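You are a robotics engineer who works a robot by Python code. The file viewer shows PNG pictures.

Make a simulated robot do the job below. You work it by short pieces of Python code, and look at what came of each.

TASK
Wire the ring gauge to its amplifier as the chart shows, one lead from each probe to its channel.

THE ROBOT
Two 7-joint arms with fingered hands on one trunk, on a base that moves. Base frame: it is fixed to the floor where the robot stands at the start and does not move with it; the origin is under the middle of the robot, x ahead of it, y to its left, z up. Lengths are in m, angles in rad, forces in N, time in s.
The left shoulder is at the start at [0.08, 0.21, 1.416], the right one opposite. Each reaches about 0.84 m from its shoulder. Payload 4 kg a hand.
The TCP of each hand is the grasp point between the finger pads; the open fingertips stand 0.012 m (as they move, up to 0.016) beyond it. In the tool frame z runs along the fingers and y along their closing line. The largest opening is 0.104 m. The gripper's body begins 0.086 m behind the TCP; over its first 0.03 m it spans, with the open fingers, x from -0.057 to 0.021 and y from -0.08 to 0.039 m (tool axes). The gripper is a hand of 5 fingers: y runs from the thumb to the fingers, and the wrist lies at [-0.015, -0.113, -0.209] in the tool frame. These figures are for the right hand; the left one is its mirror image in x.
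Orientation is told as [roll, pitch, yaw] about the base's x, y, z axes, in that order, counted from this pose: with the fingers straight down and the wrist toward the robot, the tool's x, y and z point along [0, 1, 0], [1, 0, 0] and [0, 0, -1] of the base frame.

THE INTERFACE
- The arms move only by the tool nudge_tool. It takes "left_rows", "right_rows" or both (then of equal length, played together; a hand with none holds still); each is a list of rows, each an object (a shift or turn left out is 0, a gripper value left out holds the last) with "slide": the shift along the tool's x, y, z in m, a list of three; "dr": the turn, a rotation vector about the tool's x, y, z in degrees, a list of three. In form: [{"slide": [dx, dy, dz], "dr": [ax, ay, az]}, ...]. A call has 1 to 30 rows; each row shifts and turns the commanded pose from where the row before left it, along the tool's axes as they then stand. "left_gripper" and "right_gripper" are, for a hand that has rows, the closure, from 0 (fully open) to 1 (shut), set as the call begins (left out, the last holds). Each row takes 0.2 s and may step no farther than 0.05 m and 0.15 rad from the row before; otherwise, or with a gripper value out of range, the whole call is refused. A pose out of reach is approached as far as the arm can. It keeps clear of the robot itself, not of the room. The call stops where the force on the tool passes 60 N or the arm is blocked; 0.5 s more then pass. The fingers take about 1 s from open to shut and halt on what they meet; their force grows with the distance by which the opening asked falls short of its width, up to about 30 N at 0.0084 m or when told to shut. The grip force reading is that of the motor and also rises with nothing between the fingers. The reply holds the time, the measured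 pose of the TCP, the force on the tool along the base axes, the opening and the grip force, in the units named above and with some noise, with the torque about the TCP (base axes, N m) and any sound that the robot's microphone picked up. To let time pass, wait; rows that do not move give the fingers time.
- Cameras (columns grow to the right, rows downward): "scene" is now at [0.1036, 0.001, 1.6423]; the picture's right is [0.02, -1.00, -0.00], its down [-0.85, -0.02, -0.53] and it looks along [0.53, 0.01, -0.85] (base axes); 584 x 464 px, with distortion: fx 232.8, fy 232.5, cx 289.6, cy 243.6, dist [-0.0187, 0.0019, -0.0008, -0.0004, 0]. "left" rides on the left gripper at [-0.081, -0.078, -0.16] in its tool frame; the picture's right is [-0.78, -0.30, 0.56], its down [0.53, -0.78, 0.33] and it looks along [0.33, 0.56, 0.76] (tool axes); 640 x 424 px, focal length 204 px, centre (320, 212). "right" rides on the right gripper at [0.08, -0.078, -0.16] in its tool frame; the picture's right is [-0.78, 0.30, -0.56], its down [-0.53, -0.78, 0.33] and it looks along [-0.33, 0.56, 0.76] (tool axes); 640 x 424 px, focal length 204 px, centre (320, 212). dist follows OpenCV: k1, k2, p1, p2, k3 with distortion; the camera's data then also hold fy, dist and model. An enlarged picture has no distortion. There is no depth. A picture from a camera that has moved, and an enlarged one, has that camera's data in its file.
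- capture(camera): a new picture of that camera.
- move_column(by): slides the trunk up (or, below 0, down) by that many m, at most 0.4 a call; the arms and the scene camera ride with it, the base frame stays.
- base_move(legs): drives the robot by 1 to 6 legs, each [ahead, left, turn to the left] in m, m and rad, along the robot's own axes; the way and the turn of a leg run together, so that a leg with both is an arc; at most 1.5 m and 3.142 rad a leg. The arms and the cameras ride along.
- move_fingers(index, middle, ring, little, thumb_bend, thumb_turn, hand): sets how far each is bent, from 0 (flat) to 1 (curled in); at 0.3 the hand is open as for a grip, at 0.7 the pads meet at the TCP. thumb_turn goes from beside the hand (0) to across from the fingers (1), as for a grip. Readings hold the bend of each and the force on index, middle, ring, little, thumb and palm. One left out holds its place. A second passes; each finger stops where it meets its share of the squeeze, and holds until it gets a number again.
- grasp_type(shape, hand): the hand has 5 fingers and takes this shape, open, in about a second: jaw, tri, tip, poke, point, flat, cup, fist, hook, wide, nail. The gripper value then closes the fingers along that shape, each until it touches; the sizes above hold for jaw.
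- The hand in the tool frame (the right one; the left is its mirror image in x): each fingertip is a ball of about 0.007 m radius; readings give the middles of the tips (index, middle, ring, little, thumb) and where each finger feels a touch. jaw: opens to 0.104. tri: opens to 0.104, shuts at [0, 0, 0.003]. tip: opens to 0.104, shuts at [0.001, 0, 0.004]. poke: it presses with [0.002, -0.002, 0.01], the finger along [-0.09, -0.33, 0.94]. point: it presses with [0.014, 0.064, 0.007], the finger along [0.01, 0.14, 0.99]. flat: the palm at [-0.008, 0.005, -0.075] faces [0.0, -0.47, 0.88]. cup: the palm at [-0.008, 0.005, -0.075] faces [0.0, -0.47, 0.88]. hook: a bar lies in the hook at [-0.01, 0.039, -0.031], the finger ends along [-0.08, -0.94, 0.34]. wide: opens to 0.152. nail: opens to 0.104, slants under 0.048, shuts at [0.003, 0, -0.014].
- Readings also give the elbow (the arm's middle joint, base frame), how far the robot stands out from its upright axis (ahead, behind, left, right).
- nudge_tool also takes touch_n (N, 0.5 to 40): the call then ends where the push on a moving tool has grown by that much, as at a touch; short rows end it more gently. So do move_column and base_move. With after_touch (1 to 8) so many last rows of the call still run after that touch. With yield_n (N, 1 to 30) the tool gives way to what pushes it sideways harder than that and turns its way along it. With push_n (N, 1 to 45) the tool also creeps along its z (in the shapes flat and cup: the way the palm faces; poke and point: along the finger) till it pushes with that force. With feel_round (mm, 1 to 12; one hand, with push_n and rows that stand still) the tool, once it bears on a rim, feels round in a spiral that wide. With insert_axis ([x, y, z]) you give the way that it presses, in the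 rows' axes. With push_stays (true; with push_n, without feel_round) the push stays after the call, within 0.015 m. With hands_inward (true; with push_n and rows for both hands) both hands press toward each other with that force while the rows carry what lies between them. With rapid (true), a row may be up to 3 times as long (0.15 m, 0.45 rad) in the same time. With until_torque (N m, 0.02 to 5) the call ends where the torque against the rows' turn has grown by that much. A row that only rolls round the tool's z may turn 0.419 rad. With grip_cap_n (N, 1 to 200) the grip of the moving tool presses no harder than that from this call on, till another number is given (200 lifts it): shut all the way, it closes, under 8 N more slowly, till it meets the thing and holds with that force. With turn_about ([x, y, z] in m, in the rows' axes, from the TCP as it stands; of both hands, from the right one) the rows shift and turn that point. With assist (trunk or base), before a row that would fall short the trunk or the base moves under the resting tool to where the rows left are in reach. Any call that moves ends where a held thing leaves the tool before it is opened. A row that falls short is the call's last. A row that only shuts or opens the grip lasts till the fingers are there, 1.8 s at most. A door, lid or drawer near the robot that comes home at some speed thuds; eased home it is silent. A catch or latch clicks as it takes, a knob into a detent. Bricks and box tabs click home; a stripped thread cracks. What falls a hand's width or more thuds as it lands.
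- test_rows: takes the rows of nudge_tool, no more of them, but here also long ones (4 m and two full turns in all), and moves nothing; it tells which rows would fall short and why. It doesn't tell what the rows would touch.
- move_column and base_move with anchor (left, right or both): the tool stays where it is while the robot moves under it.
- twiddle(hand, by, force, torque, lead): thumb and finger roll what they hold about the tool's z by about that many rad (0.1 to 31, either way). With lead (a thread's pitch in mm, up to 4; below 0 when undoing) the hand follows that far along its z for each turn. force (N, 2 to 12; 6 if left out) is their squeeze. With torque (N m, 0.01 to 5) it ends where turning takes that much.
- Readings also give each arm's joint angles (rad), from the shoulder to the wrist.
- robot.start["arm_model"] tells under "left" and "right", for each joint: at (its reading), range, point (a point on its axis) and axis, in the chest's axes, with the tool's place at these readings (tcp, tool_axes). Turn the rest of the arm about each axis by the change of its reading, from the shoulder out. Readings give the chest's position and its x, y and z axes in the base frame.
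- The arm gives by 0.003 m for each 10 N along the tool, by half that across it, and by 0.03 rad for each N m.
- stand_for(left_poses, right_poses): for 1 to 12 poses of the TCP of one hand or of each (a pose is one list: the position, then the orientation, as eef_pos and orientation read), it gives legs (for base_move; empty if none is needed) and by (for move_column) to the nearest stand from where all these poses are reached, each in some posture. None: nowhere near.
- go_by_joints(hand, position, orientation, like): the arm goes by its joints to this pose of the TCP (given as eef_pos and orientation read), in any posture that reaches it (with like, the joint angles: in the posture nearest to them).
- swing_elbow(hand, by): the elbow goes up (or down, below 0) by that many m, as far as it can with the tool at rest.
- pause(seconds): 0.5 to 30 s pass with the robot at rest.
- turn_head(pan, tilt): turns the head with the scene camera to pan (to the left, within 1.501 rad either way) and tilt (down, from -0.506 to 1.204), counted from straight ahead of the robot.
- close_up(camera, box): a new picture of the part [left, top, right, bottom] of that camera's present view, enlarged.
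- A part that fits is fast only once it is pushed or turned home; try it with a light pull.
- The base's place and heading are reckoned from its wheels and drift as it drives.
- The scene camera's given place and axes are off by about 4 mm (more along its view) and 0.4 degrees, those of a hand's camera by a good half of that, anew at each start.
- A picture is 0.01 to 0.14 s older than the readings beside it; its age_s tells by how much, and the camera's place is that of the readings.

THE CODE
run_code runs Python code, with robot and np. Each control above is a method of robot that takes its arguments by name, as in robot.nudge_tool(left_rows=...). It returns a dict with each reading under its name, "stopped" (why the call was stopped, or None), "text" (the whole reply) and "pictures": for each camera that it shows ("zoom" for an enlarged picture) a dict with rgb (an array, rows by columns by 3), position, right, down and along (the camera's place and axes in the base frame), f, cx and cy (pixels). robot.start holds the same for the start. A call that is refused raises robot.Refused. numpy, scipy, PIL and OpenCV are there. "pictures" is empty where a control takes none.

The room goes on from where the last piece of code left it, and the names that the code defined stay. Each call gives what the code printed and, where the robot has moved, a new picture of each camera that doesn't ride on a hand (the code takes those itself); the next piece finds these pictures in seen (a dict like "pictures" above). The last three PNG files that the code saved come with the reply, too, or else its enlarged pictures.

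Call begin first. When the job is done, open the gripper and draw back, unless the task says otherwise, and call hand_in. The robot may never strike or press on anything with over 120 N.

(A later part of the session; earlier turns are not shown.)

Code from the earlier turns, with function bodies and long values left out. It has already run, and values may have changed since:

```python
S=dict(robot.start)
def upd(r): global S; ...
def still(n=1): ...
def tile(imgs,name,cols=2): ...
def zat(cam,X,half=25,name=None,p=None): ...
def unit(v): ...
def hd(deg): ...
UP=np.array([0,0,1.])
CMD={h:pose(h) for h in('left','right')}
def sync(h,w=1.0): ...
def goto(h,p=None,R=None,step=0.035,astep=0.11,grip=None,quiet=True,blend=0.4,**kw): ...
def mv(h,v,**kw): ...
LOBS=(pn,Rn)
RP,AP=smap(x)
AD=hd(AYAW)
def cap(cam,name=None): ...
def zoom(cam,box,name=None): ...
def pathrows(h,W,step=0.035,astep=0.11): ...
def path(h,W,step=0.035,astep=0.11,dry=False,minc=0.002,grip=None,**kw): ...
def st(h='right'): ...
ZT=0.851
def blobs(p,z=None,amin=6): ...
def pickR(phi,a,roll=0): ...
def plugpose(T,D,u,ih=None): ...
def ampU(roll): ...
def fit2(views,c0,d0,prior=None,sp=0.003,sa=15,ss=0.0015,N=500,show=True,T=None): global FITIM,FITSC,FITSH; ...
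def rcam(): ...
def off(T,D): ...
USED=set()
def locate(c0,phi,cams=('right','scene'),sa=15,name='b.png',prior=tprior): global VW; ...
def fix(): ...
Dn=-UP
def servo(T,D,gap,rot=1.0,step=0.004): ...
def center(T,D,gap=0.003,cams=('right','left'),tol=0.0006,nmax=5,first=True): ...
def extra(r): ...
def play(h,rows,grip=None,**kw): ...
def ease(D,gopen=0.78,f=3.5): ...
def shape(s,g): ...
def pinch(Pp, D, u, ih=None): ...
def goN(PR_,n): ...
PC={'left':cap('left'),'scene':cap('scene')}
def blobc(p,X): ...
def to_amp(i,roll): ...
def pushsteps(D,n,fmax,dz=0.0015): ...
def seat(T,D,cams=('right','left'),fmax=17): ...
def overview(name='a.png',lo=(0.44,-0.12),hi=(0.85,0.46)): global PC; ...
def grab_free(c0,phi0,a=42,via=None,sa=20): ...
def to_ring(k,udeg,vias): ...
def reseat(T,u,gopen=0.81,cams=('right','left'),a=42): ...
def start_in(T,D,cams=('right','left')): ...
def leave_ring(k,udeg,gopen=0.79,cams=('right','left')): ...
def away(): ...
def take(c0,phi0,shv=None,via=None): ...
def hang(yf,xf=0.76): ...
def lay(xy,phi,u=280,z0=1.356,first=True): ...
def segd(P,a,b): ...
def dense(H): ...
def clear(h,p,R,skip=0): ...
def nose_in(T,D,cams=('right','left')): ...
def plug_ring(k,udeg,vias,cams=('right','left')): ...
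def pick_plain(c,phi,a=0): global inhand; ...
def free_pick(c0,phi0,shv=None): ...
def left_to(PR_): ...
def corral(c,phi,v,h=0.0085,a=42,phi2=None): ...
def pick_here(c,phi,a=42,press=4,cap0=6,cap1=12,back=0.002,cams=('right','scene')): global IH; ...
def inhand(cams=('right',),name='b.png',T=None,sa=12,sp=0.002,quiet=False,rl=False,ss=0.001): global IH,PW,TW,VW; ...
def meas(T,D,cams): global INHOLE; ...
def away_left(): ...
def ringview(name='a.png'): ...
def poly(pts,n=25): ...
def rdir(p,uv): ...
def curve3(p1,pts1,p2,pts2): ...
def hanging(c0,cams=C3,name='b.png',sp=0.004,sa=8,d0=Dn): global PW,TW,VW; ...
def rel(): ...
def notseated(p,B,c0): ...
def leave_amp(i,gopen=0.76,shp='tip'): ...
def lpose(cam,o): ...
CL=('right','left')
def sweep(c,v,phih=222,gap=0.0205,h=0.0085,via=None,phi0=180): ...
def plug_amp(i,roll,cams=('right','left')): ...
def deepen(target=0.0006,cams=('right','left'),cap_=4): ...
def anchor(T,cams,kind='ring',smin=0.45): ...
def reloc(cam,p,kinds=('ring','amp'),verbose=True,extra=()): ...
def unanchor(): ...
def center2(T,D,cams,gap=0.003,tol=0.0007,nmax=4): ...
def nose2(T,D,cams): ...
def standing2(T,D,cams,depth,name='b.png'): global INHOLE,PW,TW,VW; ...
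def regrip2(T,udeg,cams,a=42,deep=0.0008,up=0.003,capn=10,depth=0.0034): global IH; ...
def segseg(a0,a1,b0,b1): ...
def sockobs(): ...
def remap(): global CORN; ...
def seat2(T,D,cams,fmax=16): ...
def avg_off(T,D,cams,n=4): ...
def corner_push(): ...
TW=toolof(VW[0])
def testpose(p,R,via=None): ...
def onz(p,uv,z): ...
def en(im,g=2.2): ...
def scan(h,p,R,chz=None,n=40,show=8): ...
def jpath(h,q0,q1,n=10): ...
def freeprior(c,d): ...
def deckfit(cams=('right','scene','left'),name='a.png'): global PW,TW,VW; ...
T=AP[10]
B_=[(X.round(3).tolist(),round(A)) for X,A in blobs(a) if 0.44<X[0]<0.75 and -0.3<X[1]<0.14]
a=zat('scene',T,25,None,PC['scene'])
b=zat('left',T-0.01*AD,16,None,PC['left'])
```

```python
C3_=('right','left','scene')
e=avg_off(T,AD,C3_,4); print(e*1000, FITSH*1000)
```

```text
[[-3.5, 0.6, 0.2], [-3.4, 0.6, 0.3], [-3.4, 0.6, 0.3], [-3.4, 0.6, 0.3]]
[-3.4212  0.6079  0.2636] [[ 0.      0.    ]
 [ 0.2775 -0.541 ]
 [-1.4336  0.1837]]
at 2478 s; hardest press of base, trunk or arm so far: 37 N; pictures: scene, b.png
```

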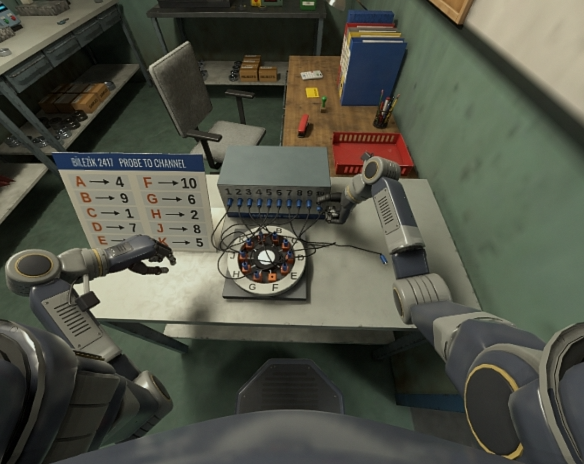

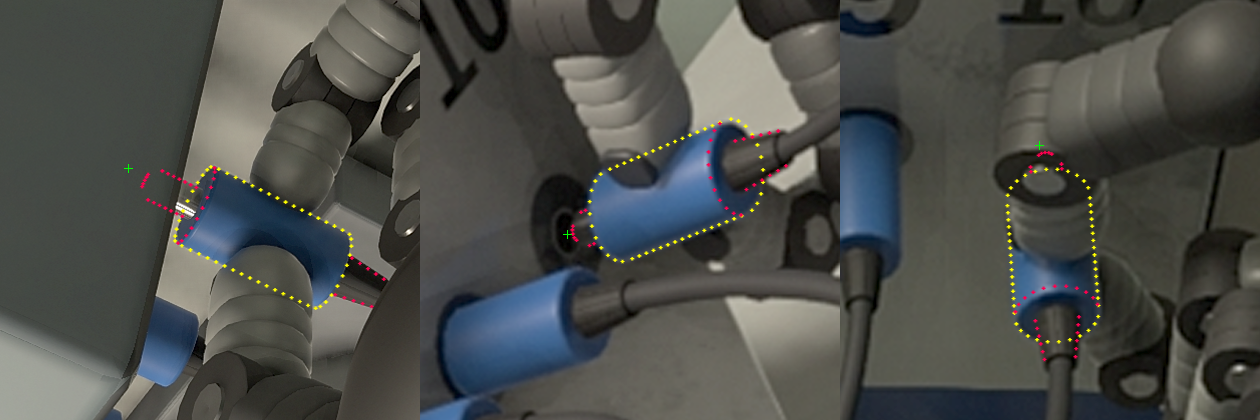

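```python
r=mv('right',AD*0.0075,step=0.001,touch_n=3.5,blend=0,grip=1.0,grip_cap_n=18); print(S['right_contact_force'],S['right_finger forces'])
print(meas(T,AD,C3_))
```

```text
STOPPED: stopped in row 8 (right hand): the force on the tool changed by as much as was asked; the commanded pose now lies on the row's line, as far along as the tool got
[-0.4, 1.1, -1.9] [16.7, 0.1, 0.1, 0.0, 15.8, 0.0]
tip-socket mm: along 1.5 lateral [-0.  -0.7  0.1] tilt [0.  0.9 1.8]
(np.float64(0.001466469228344038), np.float64(2.0030876258252266), np.float64(-0.004279806508516503), np.float64(0.0002645571707450258))
at 2481 s; hardest press of base, trunk or arm so far: 37 N; pictures: scene, b.png
```

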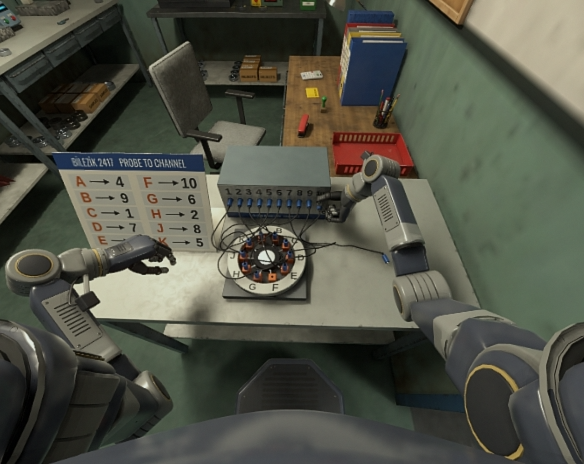

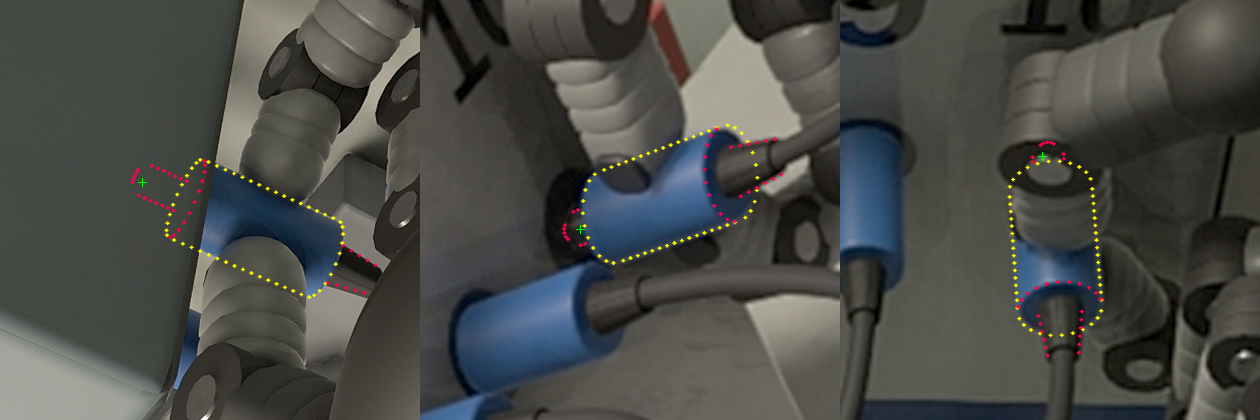

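```python
P,R=CMD['right']; zt=R[:,2]-AD*(R[:,2]@AD)
r=mv('right',unit(zt)*0.0004,blend=0)
for k in range(2):
    sn=pushsteps(AD,2,9,0.0012); print(S['right_contact_force'],S['right_finger forces'],S['right_finger_gap']); m=meas(T,AD,C3_); print(m)
    if sn or abs(m[2])>0.005 or m[1]>6: break
```

```text
push [(2.1, 1.0, 16.2), (3.4, 0.9, 16.2)]
[-3.4, 0.8, -0.6] [16.2, 0.0, 0.0, 0.0, 16.0, 0.0] 0.005
tip-socket mm: along 2.7 lateral [ 0.   0.  -0.2] tilt [-0.1 -2.5  2.5]
(np.float64(0.0027106091074027825), np.float64(3.589636969790139), np.float64(-0.00368625371462299), np.float64(-0.0007787251576202758))
  push [(6.6, 0.5, 16.4), (8.4, 1.2, 16.4)]
[-8.4, -0.3, 1.1] [16.4, 0.0, 0.1, 0.1, 16.3, 0.0] 0.005
tip-socket mm: along 4.5 lateral [0.  0.1 0.4] tilt [-0.  -0.   5.5]
(np.float64(0.0044988077100466635), np.float64(5.557690717583226), np.float64(-0.0041817439322849375), np.float64(9.841619226236796e-05))
at 2483 s; hardest press of base, trunk or arm so far: 37 N; pictures: scene, b.png
```

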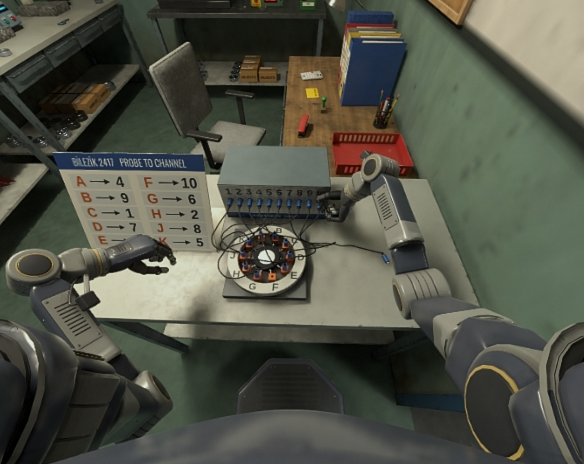

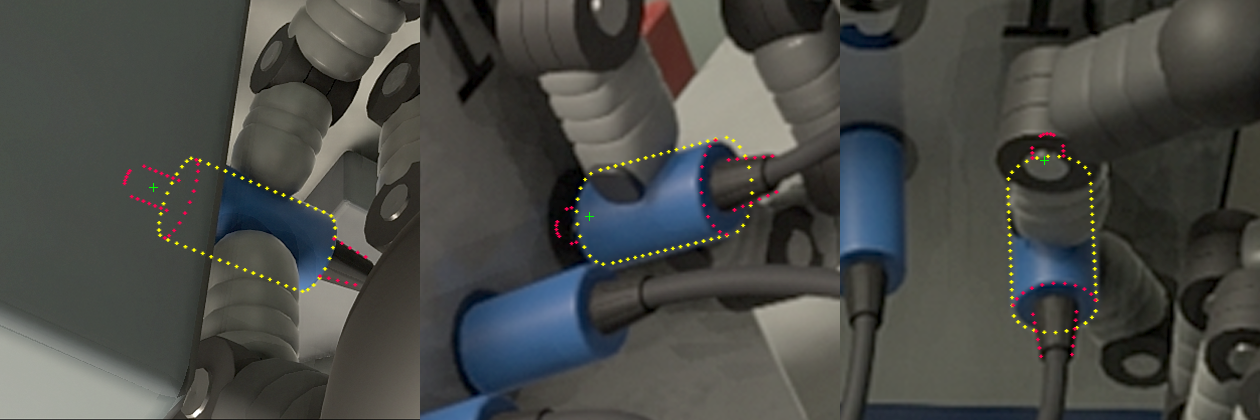

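```python
ok=seat2(T,AD,C3_); print(ok,S['right_contact_force'],S['right_finger forces'],S['right_finger_gap'])
a=zat('scene',T,25,None,PC['scene']); b=zat('left',T-0.01*AD,16,None,PC['left']); tile([a['rgb'],b['rgb']],'a.png')
```

```text
tip-socket mm: along 4.5 lateral [0.  0.2 0.1] tilt [0.  0.2 5. ]
   deep -4.2 along 0.1
  push [(9.3, 1.7, 17.2), (7.6, 1.0, 17.7), {'heard': 'snap'}]
  push [(8.6, 0.5, 17.0), (7.8, 0.1, 17.1), (8.8, 1.1, 17.6)]
tip-socket mm: along 8.0 lateral [-0.  -0.4  0.2] tilt [0.  0.5 2.2]
snapped 0.007953724333775376
True [-8.8, 0.5, -1.1] [17.6, 0.1, 0.0, 0.0, 16.3, 0.1] 0.0052
at 2487 s; hardest press of base, trunk or arm so far: 37 N; pictures: scene, b.png, a.png
```

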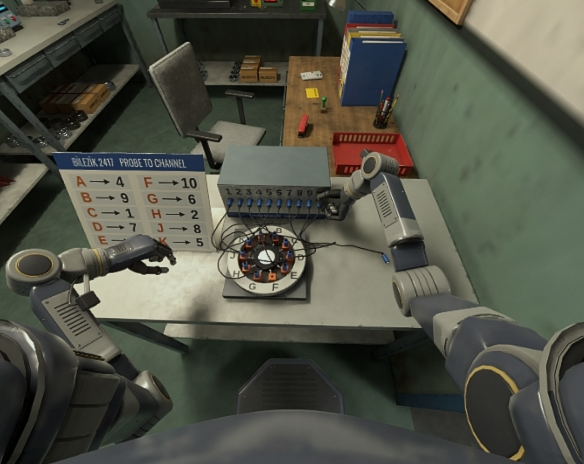

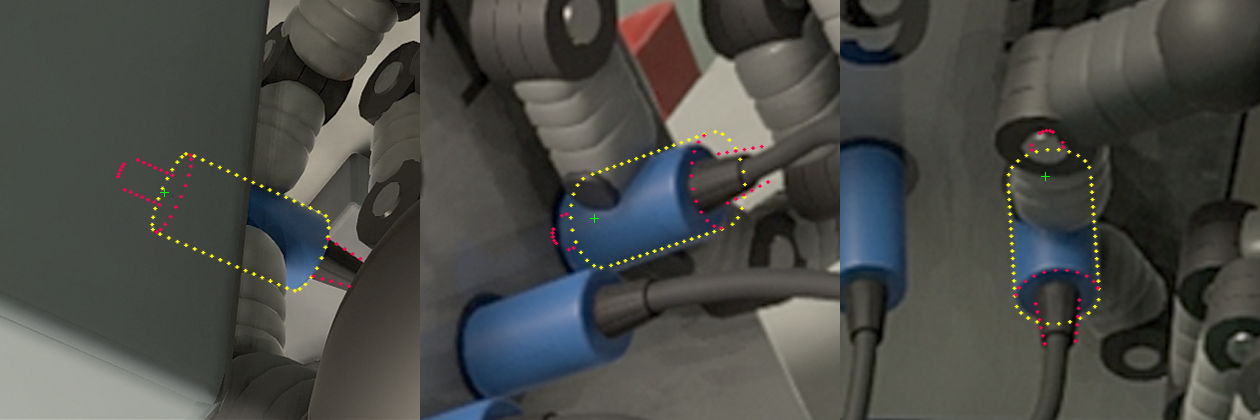

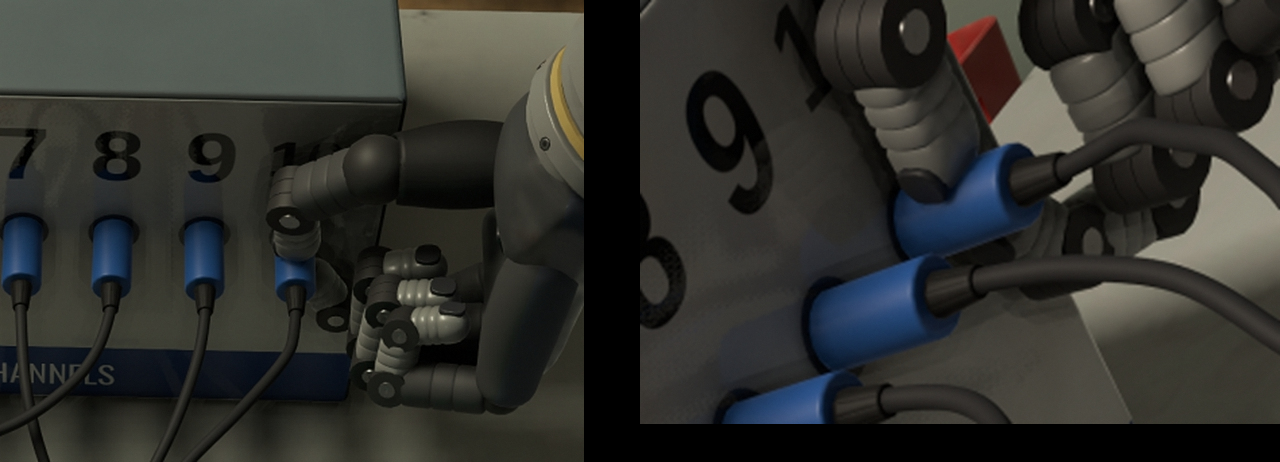

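```python
pushsteps(AD,2,11.5,0.001); unanchor()
ease(AD,0.76); P,R=CMD['right']; USED.add(10)
path('right',[(P-R[:,2]*0.025-AD*0.004,R),(P-R[:,2]*0.055-AD*0.015+[0,0,0.03],R)],step=0.008,minc=-0.02); print(S['right_contact_force'])
P,R=CMD['right']
path('right',[(P+[-0.035,-0.02,0.06],R),([0.66,0.06,1.08],pickR(40,30,15)),([0.62,0.04,1.05],[0,0,0.5])],step=0.03); fix(); st()
PC['scene']=cap('scene'); a=zoom('scene',[230,170,440,337],'a.png'); B_=[(X.round(3).tolist(),round(A)) for X,A in blobs(a) if 0.44<X[0]<0.78 and -0.35<X[1]<0.14]; print(B_)
b=zat('left',T-0.01*AD,16,None,PC['left']); c_=cap('right'); tile([b['rgb'],c_['rgb']],'b.png')
```

```text
push [(11.5, 0.9, 17.8), (13.4, 0.9, 17.4)]
ease [13.4, 13.0, 7.0, 4.6, 2.1] open F [0.1, 0.7, 0.2] {}
[-0.2, -0.6, 0.4]
right p=[0.6199 0.0391 1.049 ] o=[0.003 0.004 0.504] F=[0.2, 0.0, 0.1] M=[0.0, 0.01, -0.01] gap=0.0252 gf=0.1 ff=[0.1, 0.1, 0.1, 0.1, 0.1, 0.0] t=2500.7 
   q [1.052, 0.939, -1.278, 2.094, 0.916, -1.471, 0.271] elbow [0.3662, -0.2288, 1.1039]
[([0.651, -0.106, 0.858], 349)]
at 2501 s; hardest press of base, trunk or arm so far: 37 N; pictures: scene, a.png, b.png
```

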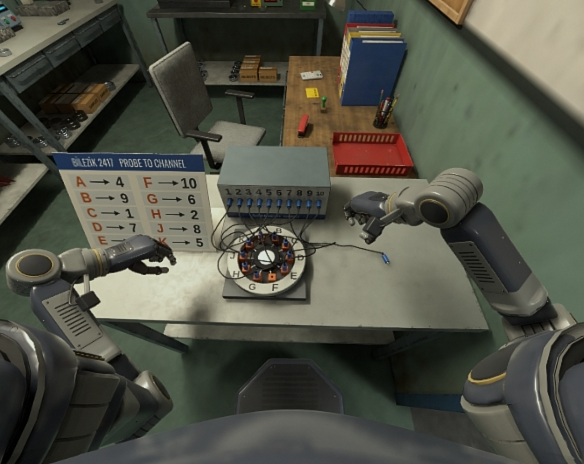

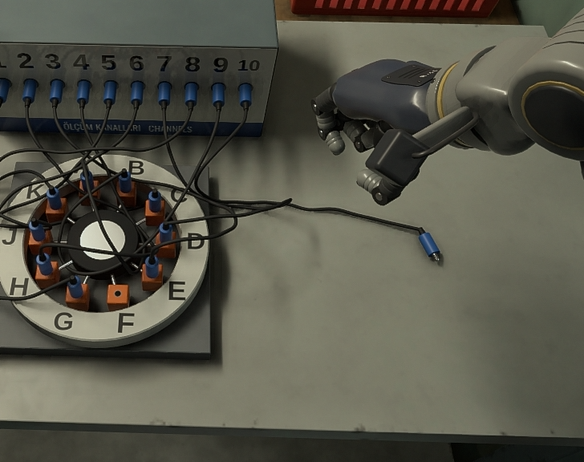

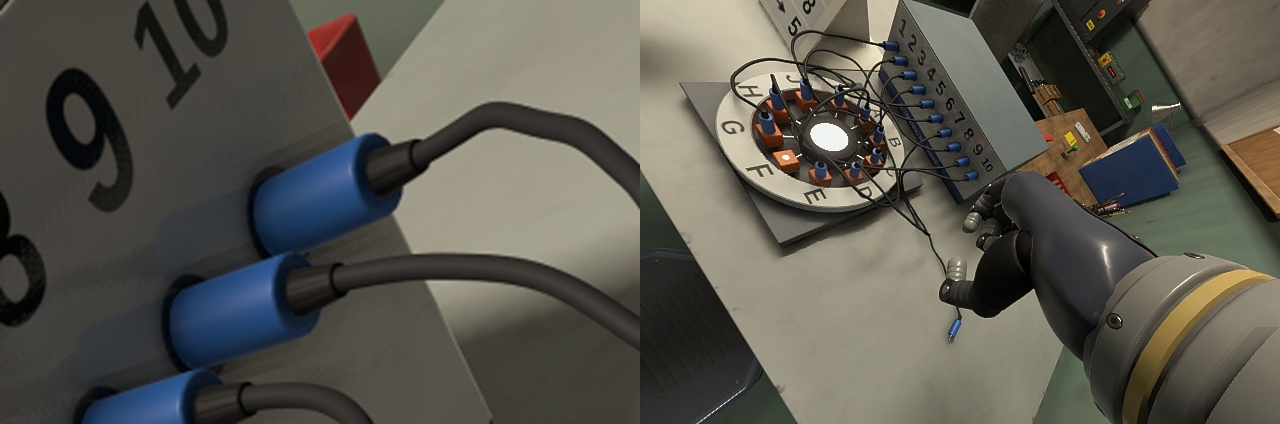

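```python
c,phi=locate(np.array([0.651,-0.106,ZT+0.007]),205,cams=('scene','right'),sa=20,name=None)
ok=take(c,phi,via=[([0.64,-0.04,0.99],[0,0,1.3])]); print(ok); rel(); st()
z=zoom('scene',[250,200,400,320],'c.png')
```

```text
plug [ 0.6502 -0.1068  0.8577] phi 195.6 dz -0.007 [(106.7, 0.0), (106.7, 0.0), (106.6, 0.0)] [[1.1, 0.4]]
right hand would fall short: row 15 (row 15: joint 4 at its end (1 is at the shoulder); short by 0.005 m and 0.017 rad; the last pose is in reach with the trunk moved by -0.05 m; with assist the robot looks for a place from which the rows are in reach) {'table': 0.045, 'chart': 0.392, 'wall': 0.126, 'ring': 0.188, 'cab': 0.19, 'chart2': 0.371, 'chart3': 0.369, 'under': 0.075, 'amp': 0.163, 'plugs': 0.169}
Traceback (most recent call last):
  File "code333", line 2, in <module>
    ok=take(c,phi,via=[([0.64,-0.04,0.99],[0,0,1.3])]); print(ok); rel(); st()
  File "code95", line 8, in take
    shape('nail',0.76); hover(c0,phi0,26,via=via,side=0.025,back=0.015)
                        ~~~~~^^^^^^^^^^^^^^^^^^^^^^^^^^^^^^^^^^^^^^^^^^
  File "code74", line 6, in hover
    path('right',(via or [])+[(np.array(c0)+[0,0,h]+side*hd(phi+90)-back*hd(phi)-R@ft,R)],step=0.03); play('right',still(1))
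    ~~~~^^^^^^^^^^^^^^^^^^^^^^^^^^^^^^^^^^^^^^^^^^^^^^^^^^^^^^^^^^^^^^^^^^^^^^^^^^^^^^^^^^^^^^^^^^^^
  File "code25", line 46, in path
    raise RuntimeError('path not safe')
RuntimeError: path not safe
at 2504 s; hardest press of base, trunk or arm so far: 37 N; pictures: scene, 4873_zoom.png, 4874_zoom.png
```

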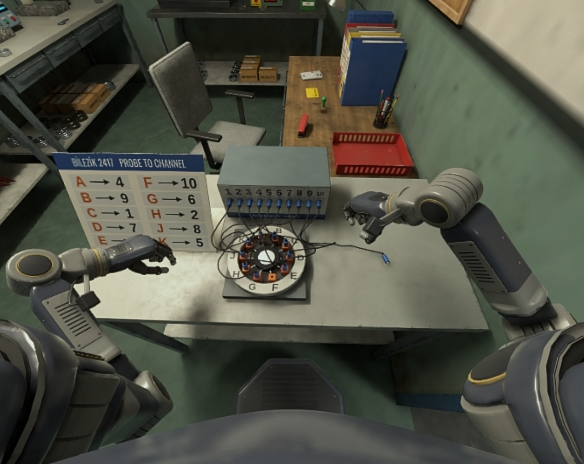

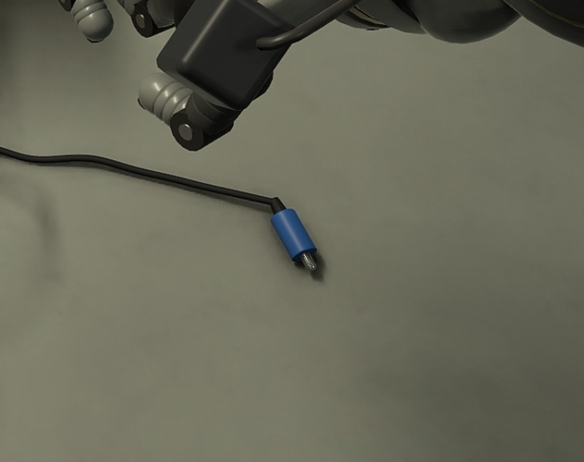

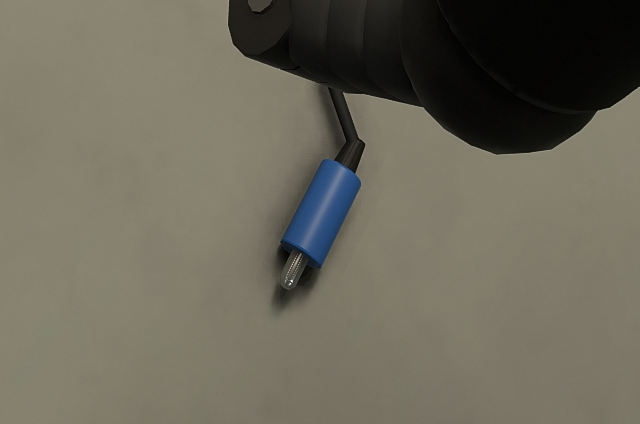

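```python
sync('left'); path('left',[(LOBS[0]+[0,0,0.11],LOBS[1])],step=0.025); path('right',[([0.62,0.02,1.13],[0,0,0.9])],step=0.025)
r=upd(robot.move_column(by=-0.11,touch_n=8)); sync('left'); sync('right'); print(r['stopped'],S['chest position'],S['left_elbow'],S['right_elbow'])
PC['scene']=cap('scene'); PC['left']=cap('left')
ok=take(c,phi,via=[([0.63,-0.03,0.98],[0,0,1.4])]); print(ok); rel(); st()
z=zoom('scene',[250,170,440,320],'c.png')
```

```text
None [0.1862, 0.2003, 1.1761] [0.2758, 0.5614, 0.916] [0.3934, -0.2468, 1.0501]
plug [ 0.6516 -0.1073  0.8572] phi 195.0 dz 0.003 [(103.8, 0.0), (103.8, 0.0), (103.8, 0.0)] [[0.0, -0.9]]
STOPPED: stopped in row 7 (right hand): the force on the tool changed by as much as was asked; the commanded pose now lies on the row's line, as far along as the tool got
down [0.8, -0.3, 3.2] [0.0, 0.4, 0.0, 0.0, 2.5, 0.1] [6.0, 6.8]
shut [0.9, -0.1, 2.2] [5.3, 0.0, 0.1, 0.1, 5.7, 0.0] 0.0094
held [5.8, 0.0, 0.1, 0.1, 5.8, 0.0] 0.0079
in tool [  3.5  -1.9 -13.7] a,yaw [25.7 -6.1] [(65.8, 0.0), (65.8, 0.0), (65.8, 0.0)] shift [[-1.0, -1.0]]
True
deep -0.4 along 0.9 side 0.1 a,yaw [25.7 -6.1]
right p=[ 0.65   -0.1067  0.8675] o=[0.456 0.002 1.836] F=[0.0, -0.1, -0.9] M=[-0.01, -0.03, 0.01] gap=0.0079 gf=6.0 ff=[5.8, 0.0, 0.1, 0.1, 5.8, 0.0] t=2530.7 
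   q [0.651, 1.367, -1.649, 0.628, 2.049, -1.918, -1.656] elbow [0.4861, -0.2043, 1.1113]
at 2531 s; hardest press of base, trunk or arm so far: 37 N; pictures: scene, a.png, b.png, c.png
```

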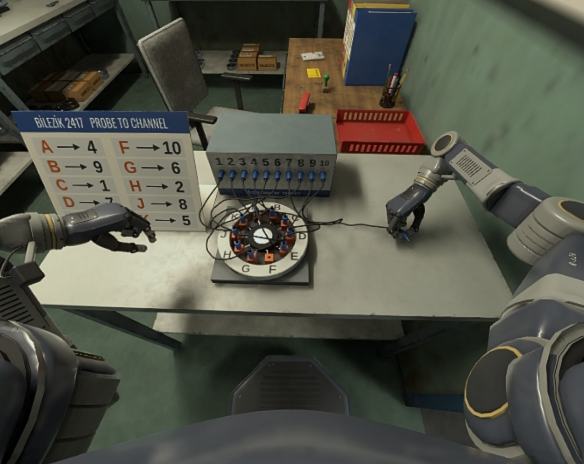

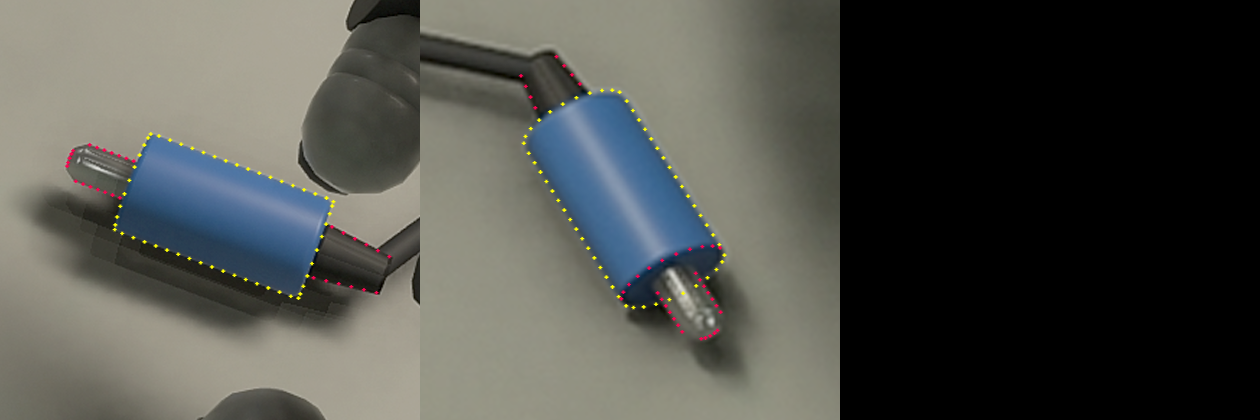

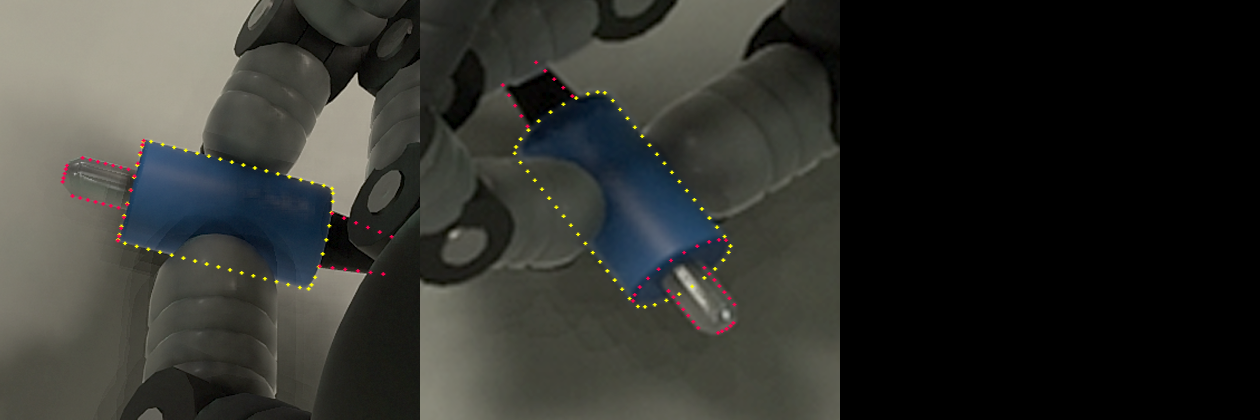

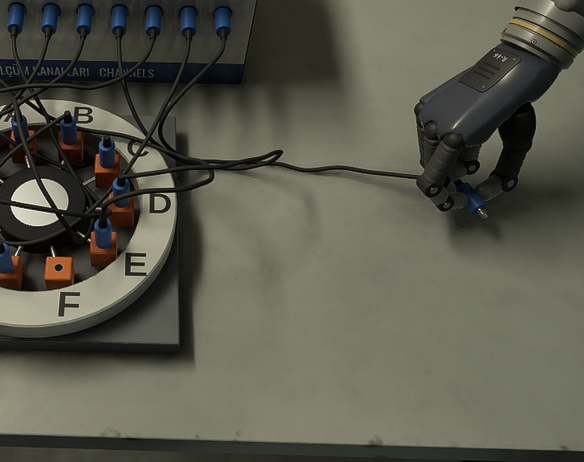

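```python
play('right',still(1),grip=1.0,grip_cap_n=15)
path('right',[pinch([0.655,-0.095,0.93],hd(195),UP)],step=0.012)
r=upd(robot.move_column(by=0.11,touch_n=8)); sync('left'); sync('right'); print(r['stopped'],S['chest position'],S['right_finger forces'])
path('right',[pinch([0.66,-0.05,1.10],unit(hd(195)+Dn),UP+hd(195)),pinch([0.67,0.02,1.14],Dn,hd(200))],step=0.015,astep=0.07); st()
PC['scene']=cap('scene'); a=zoom('scene',[230,150,420,300]); b=cap('right'); tile([a['rgb'],b['rgb']],'a.png')
```

```text
None [0.1867, 0.1993, 1.2801] [6.5, 0.0, 0.1, 0.1, 6.6, 0.1]
right p=[0.6799 0.0267 1.1366] o=[-1.124 -0.105  1.919] F=[0.8, -0.7, -0.7] M=[0.0, -0.02, -0.01] gap=0.0078 gf=7.5 ff=[6.9, 0.0, 0.0, 0.0, 6.8, 0.0] t=2545.0 
   q [1.361, 0.96, -1.304, 1.873, 1.927, -1.0, -2.07] elbow [0.2943, -0.2536, 1.1041]
at 2545 s; hardest press of base, trunk or arm so far: 37 N; pictures: scene, a.png
```

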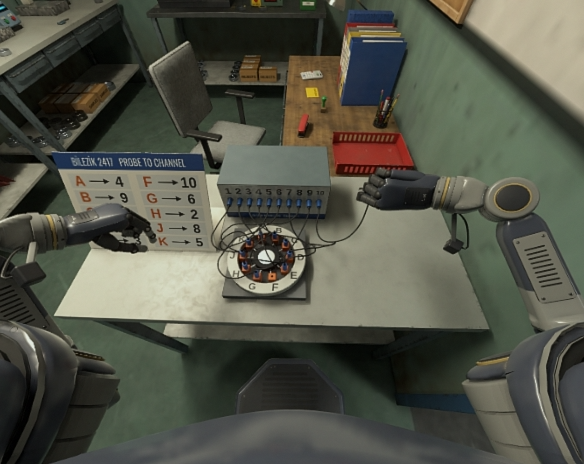

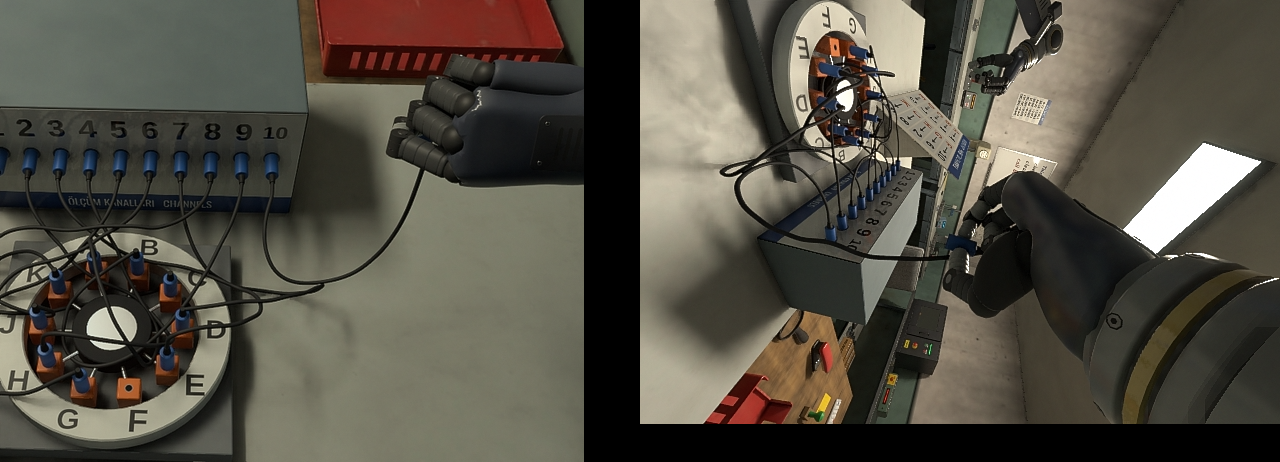

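```python
T=RP['F']; PC['left']=cap('left'); inhand(CL,rl=False,sa=10); rel(); CMD['right']=TW
for u in [175,180,185,190,195,200,205]:
    out=[]
    for dz in [0.003,-0.003,-0.009,-0.012]:
        cl=clear('right',*plugpose(T+[0,0,dz],Dn,hd(u))); out.append((round(cl['plugs']*1000),round(cl['ring']*1000),round(cl['table']*1000)))
    print(u,out)
```

```text
in tool [  4.   -1.8 -14. ] a,yaw [24.8 -4.5] [(37.6, 0.0), (37.6, 0.0), (37.5, 0.0)] shift [[1.1, 2.1]]
deep -0.4 along 0.6 side -0.4 a,yaw [24.8 -4.5]
175 [(-2, 18, 46), (-5, 12, 41), (-6, 6, 37), (-6, 3, 35)]
180 [(0, 18, 42), (-3, 12, 37), (-4, 6, 33), (-4, 3, 31)]
185 [(2, 18, 39), (-1, 12, 33), (-2, 6, 28), (-2, 3, 26)]
190 [(4, 18, 35), (2, 12, 29), (1, 6, 24), (1, 3, 21)]
195 [(2, 18, 32), (2, 12, 26), (2, 6, 20), (2, 3, 18)]
200 [(-1, 18, 30), (-1, 12, 24), (-1, 6, 18), (-1, 3, 15)]
205 [(-3, 18, 30), (-4, 12, 24), (-4, 6, 18), (-4, 3, 15)]
at 2545 s; hardest press of base, trunk or arm so far: 37 N; pictures: b.png
```

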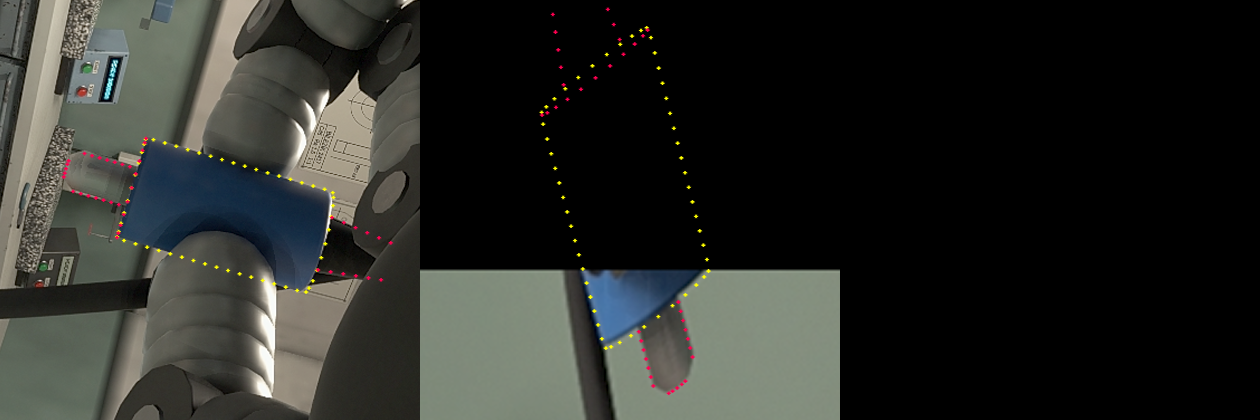

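```python
sync('left')
LC=np.array([[-0.78,-0.30,0.56],[0.53,-0.78,0.33],[0.33,0.56,0.76]])
for cam_ in [(0.38,0.47,0.99),(0.40,0.48,1.0),(0.36,0.50,1.0)]:
  for o in [[0,-0.5,-0.5],[0,-0.7,-0.5],[0,-0.7,-0.9],[0,-0.9,-0.7],[0.3,-0.7,-0.6]]:
    p,R=lpose(cam_,o); v=LC@(R.T@(T-np.array(cam_))); uv=(320+204*v[0]/v[2],212+204*v[1]/v[2]); cl=clear('left',p,R); k=min(cl,key=cl.get)
    t=robot.test_rows(left_rows=pathrows('left',[(p,R)],0.04,0.12)[0])['text'][:18]
    print(cam_,o,p.round(3),np.round(uv),k,round(cl[k],3),t)
```

```text
(0.38, 0.47, 0.99) [0, -0.5, -0.5] [0.546 0.471 0.887] [441.  95.] table 0.019 every row is in re
(0.38, 0.47, 0.99) [0, -0.7, -0.5] [0.562 0.463 0.918] [469. 136.] table 0.043 every row is in re
(0.38, 0.47, 0.99) [0, -0.7, -0.9] [0.545 0.393 0.918] [381. 188.] ring 0.007 every row is in re
(0.38, 0.47, 0.99) [0, -0.9, -0.7] [0.565 0.42  0.952] [448. 201.] ring 0.047 every row is in re
(0.38, 0.47, 0.99) [0.3, -0.7, -0.6] [0.568 0.492 0.942] [509.  87.] table 0.065 every row is in re
(0.4, 0.48, 1.0) [0, -0.5, -0.5] [0.566 0.481 0.897] [467.  92.] table 0.029 every row is in re
(0.4, 0.48, 1.0) [0, -0.7, -0.5] [0.582 0.473 0.928] [497. 133.] table 0.053 every row is in re
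(0.4, 0.48, 1.0) [0, -0.7, -0.9] [0.565 0.403 0.928] [399. 185.] ring 0.021 every row is in re
(0.4, 0.48, 1.0) [0, -0.9, -0.7] [0.585 0.43  0.962] [472. 200.] ring 0.061 every row is in re
(0.4, 0.48, 1.0) [0.3, -0.7, -0.6] [0.588 0.502 0.952] [545.  74.] chart 0.062 every row is in re
(0.36, 0.5, 1.0) [0, -0.5, -0.5] [0.526 0.501 0.897] [444.  92.] table 0.029 every row is in re
(0.36, 0.5, 1.0) [0, -0.7, -0.5] [0.542 0.493 0.928] [473. 133.] table 0.053 every row is in re
(0.36, 0.5, 1.0) [0, -0.7, -0.9] [0.525 0.423 0.928] [383. 185.] ring 0.038 every row is in re
(0.36, 0.5, 1.0) [0, -0.9, -0.7] [0.545 0.45  0.962] [451. 199.] ring 0.075 every row is in re
(0.36, 0.5, 1.0) [0.3, -0.7, -0.6] [0.548 0.522 0.952] [512.  82.] table 0.075 every row is in re
at 2545 s; hardest press of base, trunk or arm so far: 37 N; pictures: scene
```

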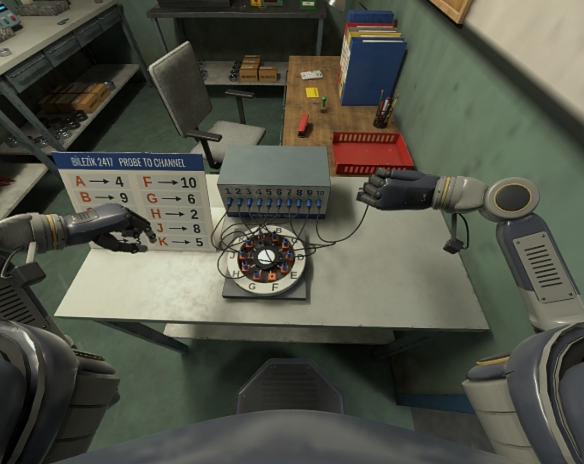

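```python
LF=lpose((0.38,0.487,0.995),[0,-0.7,-0.5]); left_to(LF); print(S['left_elbow'],S['left_contact_force'])
uF=hd(194); fix()
W=[plugpose([0.62,0.11,1.09],Dn,uF),plugpose([0.565,0.22,1.02],Dn,uF),plugpose(T+[-0.004,0,0.045],Dn,uF)]
path('right',W,step=0.015); st()
PC['scene']=cap('scene'); a=zoom('scene',[215,185,385,320]); b=zat('left',T+[0,0,0.02],45,None,PC['left']); c_=cap('right'); tile([a['rgb'],b['rgb'],c_['rgb']],'a.png')
```

```text
[0.2517, 0.322, 0.9924] [0.9, -0.3, 0.4]
right p=[0.5794 0.2561 0.963 ] o=[-1.136 -0.077  1.814] F=[0.1, -0.5, -0.6] M=[0.02, -0.02, 0.0] gap=0.0078 gf=7.3 ff=[7.0, 0.0, 0.0, 0.1, 6.8, 0.0] t=2551.8 
   q [1.485, 0.438, -2.368, 1.969, 0.314, -0.365, -1.25] elbow [0.2591, -0.1501, 1.0152]
at 2552 s; hardest press of base, trunk or arm so far: 37 N; pictures: scene, a.png
```

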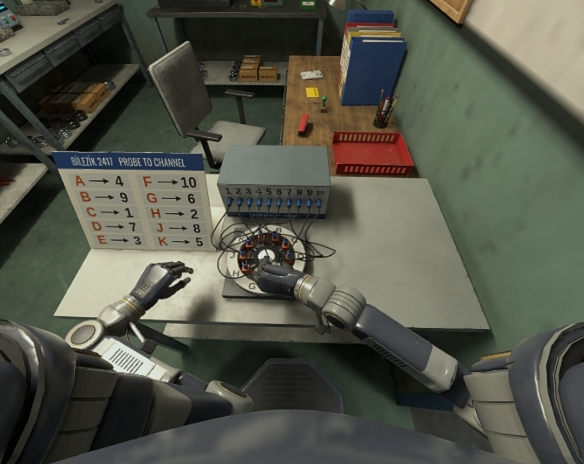

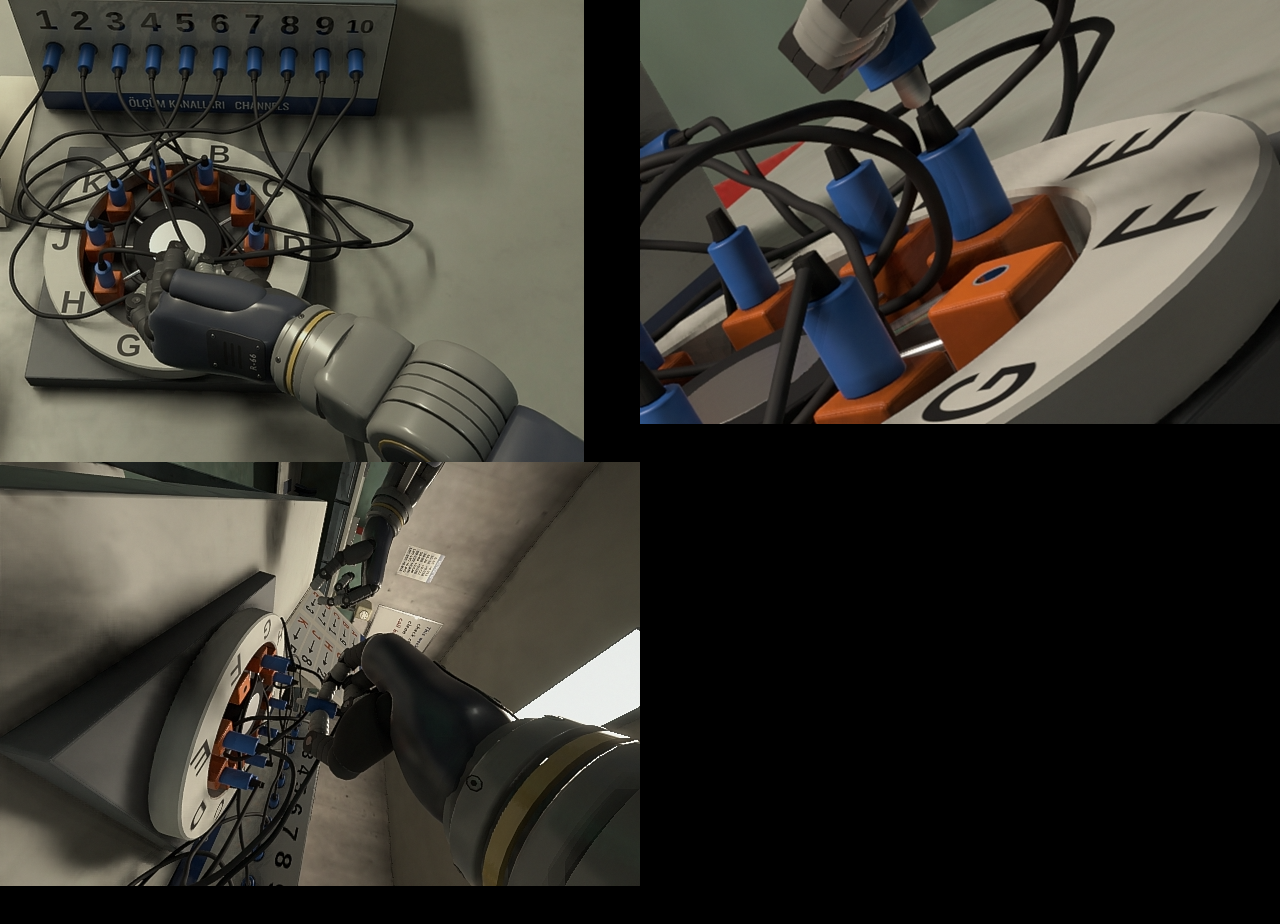

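```python
inhand(CL,rl=True,sa=8); rel(); CMD['right']=TW
W=[plugpose(T+uF*0.014+[0,0,0.03],Dn,uF),plugpose(T+uF*0.012+[0,0,0.008],Dn,uF),plugpose(T+[0,0,0.006],Dn,uF),plugpose(T+[0,0,-0.01],Dn,uF)]
print(path('right',W,dry=True,minc=-0.002,step=0.01))
path('right',W[:2],step=0.005,minc=-0.002,touch_n=3); st()
inhand(CL,T=T,rl=True,sa=6); off(T,Dn); rel()
a=zat('right',T+[0,0,0.02],55,None,rcam()); b=zat('left',T+[0,0,0.015],38,None,PC['left']); tile([a['rgb'],b['rgb']],'a.png')
```

```text
in tool [  4.   -1.8 -13.6] a,yaw [23.6 -4.2] [(55.8, 0.0), (55.8, 0.0), (55.7, 0.1)] shift [[-0.3, 0.6]]
deep -0.8 along 0.7 side 0.2 a,yaw [23.6 -4.2]
every row is in reach {'table': 0.018, 'chart': 0.187, 'wall': 0.426, 'ring': 0.005, 'cab': 0.454, 'chart2': 0.212, 'chart3': 0.247, 'under': 0.048, 'amp': 0.233, 'plugs': 0.003}
True
right p=[0.5716 0.2523 0.9245] o=[-1.159 -0.071  1.815] F=[0.4, -0.4, -0.8] M=[-0.01, -0.03, -0.02] gap=0.0078 gf=6.9 ff=[6.9, 0.1, 0.0, 0.0, 6.9, 0.1] t=2554.1 
   q [1.552, 0.463, -2.494, 1.868, 0.187, -0.201, -1.166] elbow [0.2519, -0.1607, 1.0192]
in tool [  4.   -1.7 -13.4] a,yaw [23.5 -4.4] [(48.4, 0.0), (48.4, 0.0), (48.2, 0.0)] shift [[-0.6, 0.3]]
tip-socket mm: along -8.1 lateral [-11.6  -1.9   0. ] tilt [ 0.  -0.3  0. ]
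deep -1.0 along 0.7 side 0.3 a,yaw [23.5 -4.4]
at 2554 s; hardest press of base, trunk or arm so far: 37 N; pictures: scene, b.png, a.png
```

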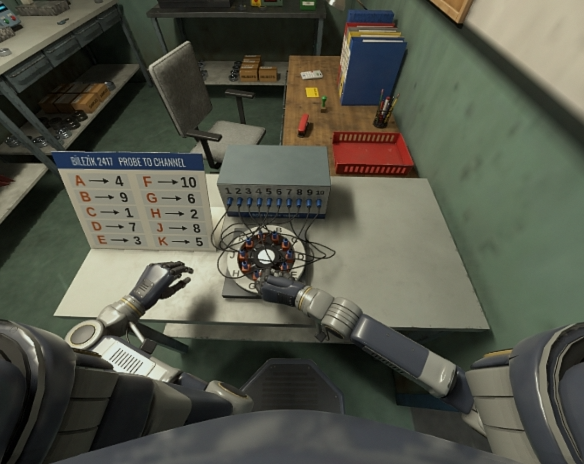

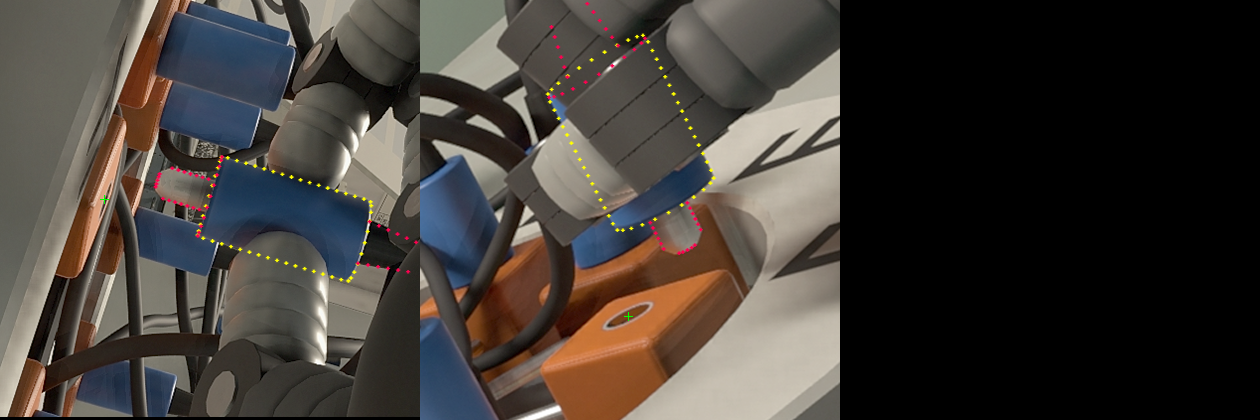

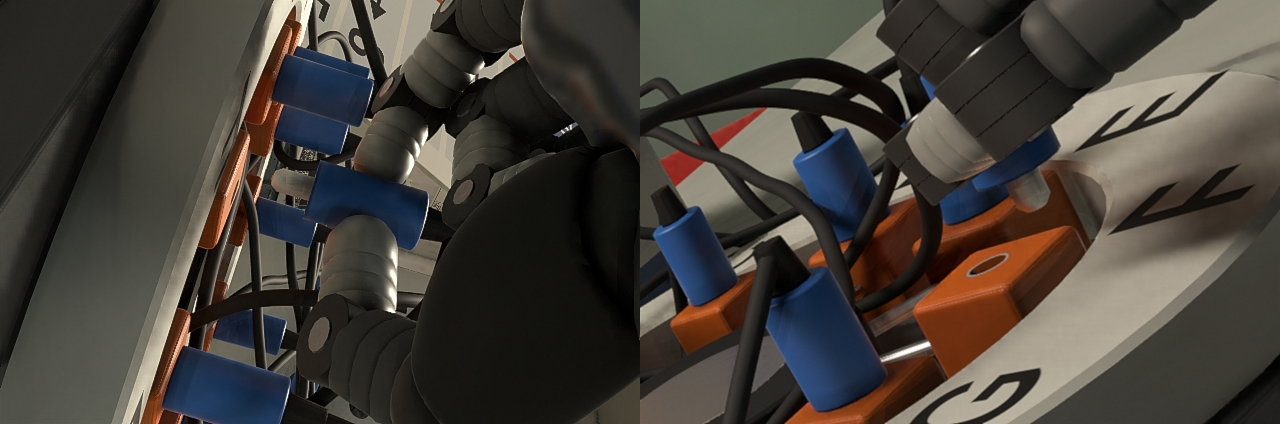

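```python
r=upd(robot.swing_elbow(hand='right',by=0.09)); sync('right'); st(); fix()
r=goto('right',*plugpose(T+[0,0,0.006],Dn,uF),step=0.002,astep=0.03,blend=0,touch_n=3); play('right',still(1)); st()
unanchor(); anchor(T,CL)
inhand(CL,T=T,rl=True,sa=6); off(T,Dn); rel()
a=zat('right',T+[0,0,0.02],55,None,rcam()); b=zat('left',T+[0,0,0.015],38,None,PC['left']); tile([a['rgb'],b['rgb']],'a.png')
```

```text
right p=[0.5714 0.2523 0.9247] o=[-1.161 -0.074  1.815] F=[0.0, -0.1, 0.0] M=[0.0, -0.01, 0.0] gap=0.0078 gf=7.2 ff=[6.7, 0.1, 0.0, 0.0, 6.9, 0.0] t=2556.4 
   q [0.777, 0.913, -2.37, 1.866, -0.995, -0.586, 0.574] elbow [0.4278, -0.1961, 1.1096]
right p=[0.5851 0.2543 0.9221] o=[-1.158 -0.083  1.814] F=[0.5, 0.2, -0.2] M=[-0.01, 0.01, -0.03] gap=0.0078 gf=7.3 ff=[6.7, 0.0, 0.1, 0.0, 6.8, 0.0] t=2558.2 
   q [0.771, 0.904, -2.332, 1.824, -1.012, -0.541, 0.606] elbow [0.4277, -0.1915, 1.1071]
anchor right False 0.38 [ 0.2 -0.4]
anchor left True 0.79 [0.4 0.9]
in tool [  5.   -2.1 -14. ] a,yaw [22.  -4.9] [(50.9, 0.0), (50.9, 0.0), (50.8, 0.0)] shift [[0.6, 0.4]]
tip-socket mm: along -4.3 lateral [ 1.2 -0.5  0. ] tilt [-1.4 -0.7  0. ]
deep -0.1 along 1.5 side -0.2 a,yaw [22.  -4.9]
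at 2558 s; hardest press of base, trunk or arm so far: 37 N; pictures: scene, b.png, a.png
```

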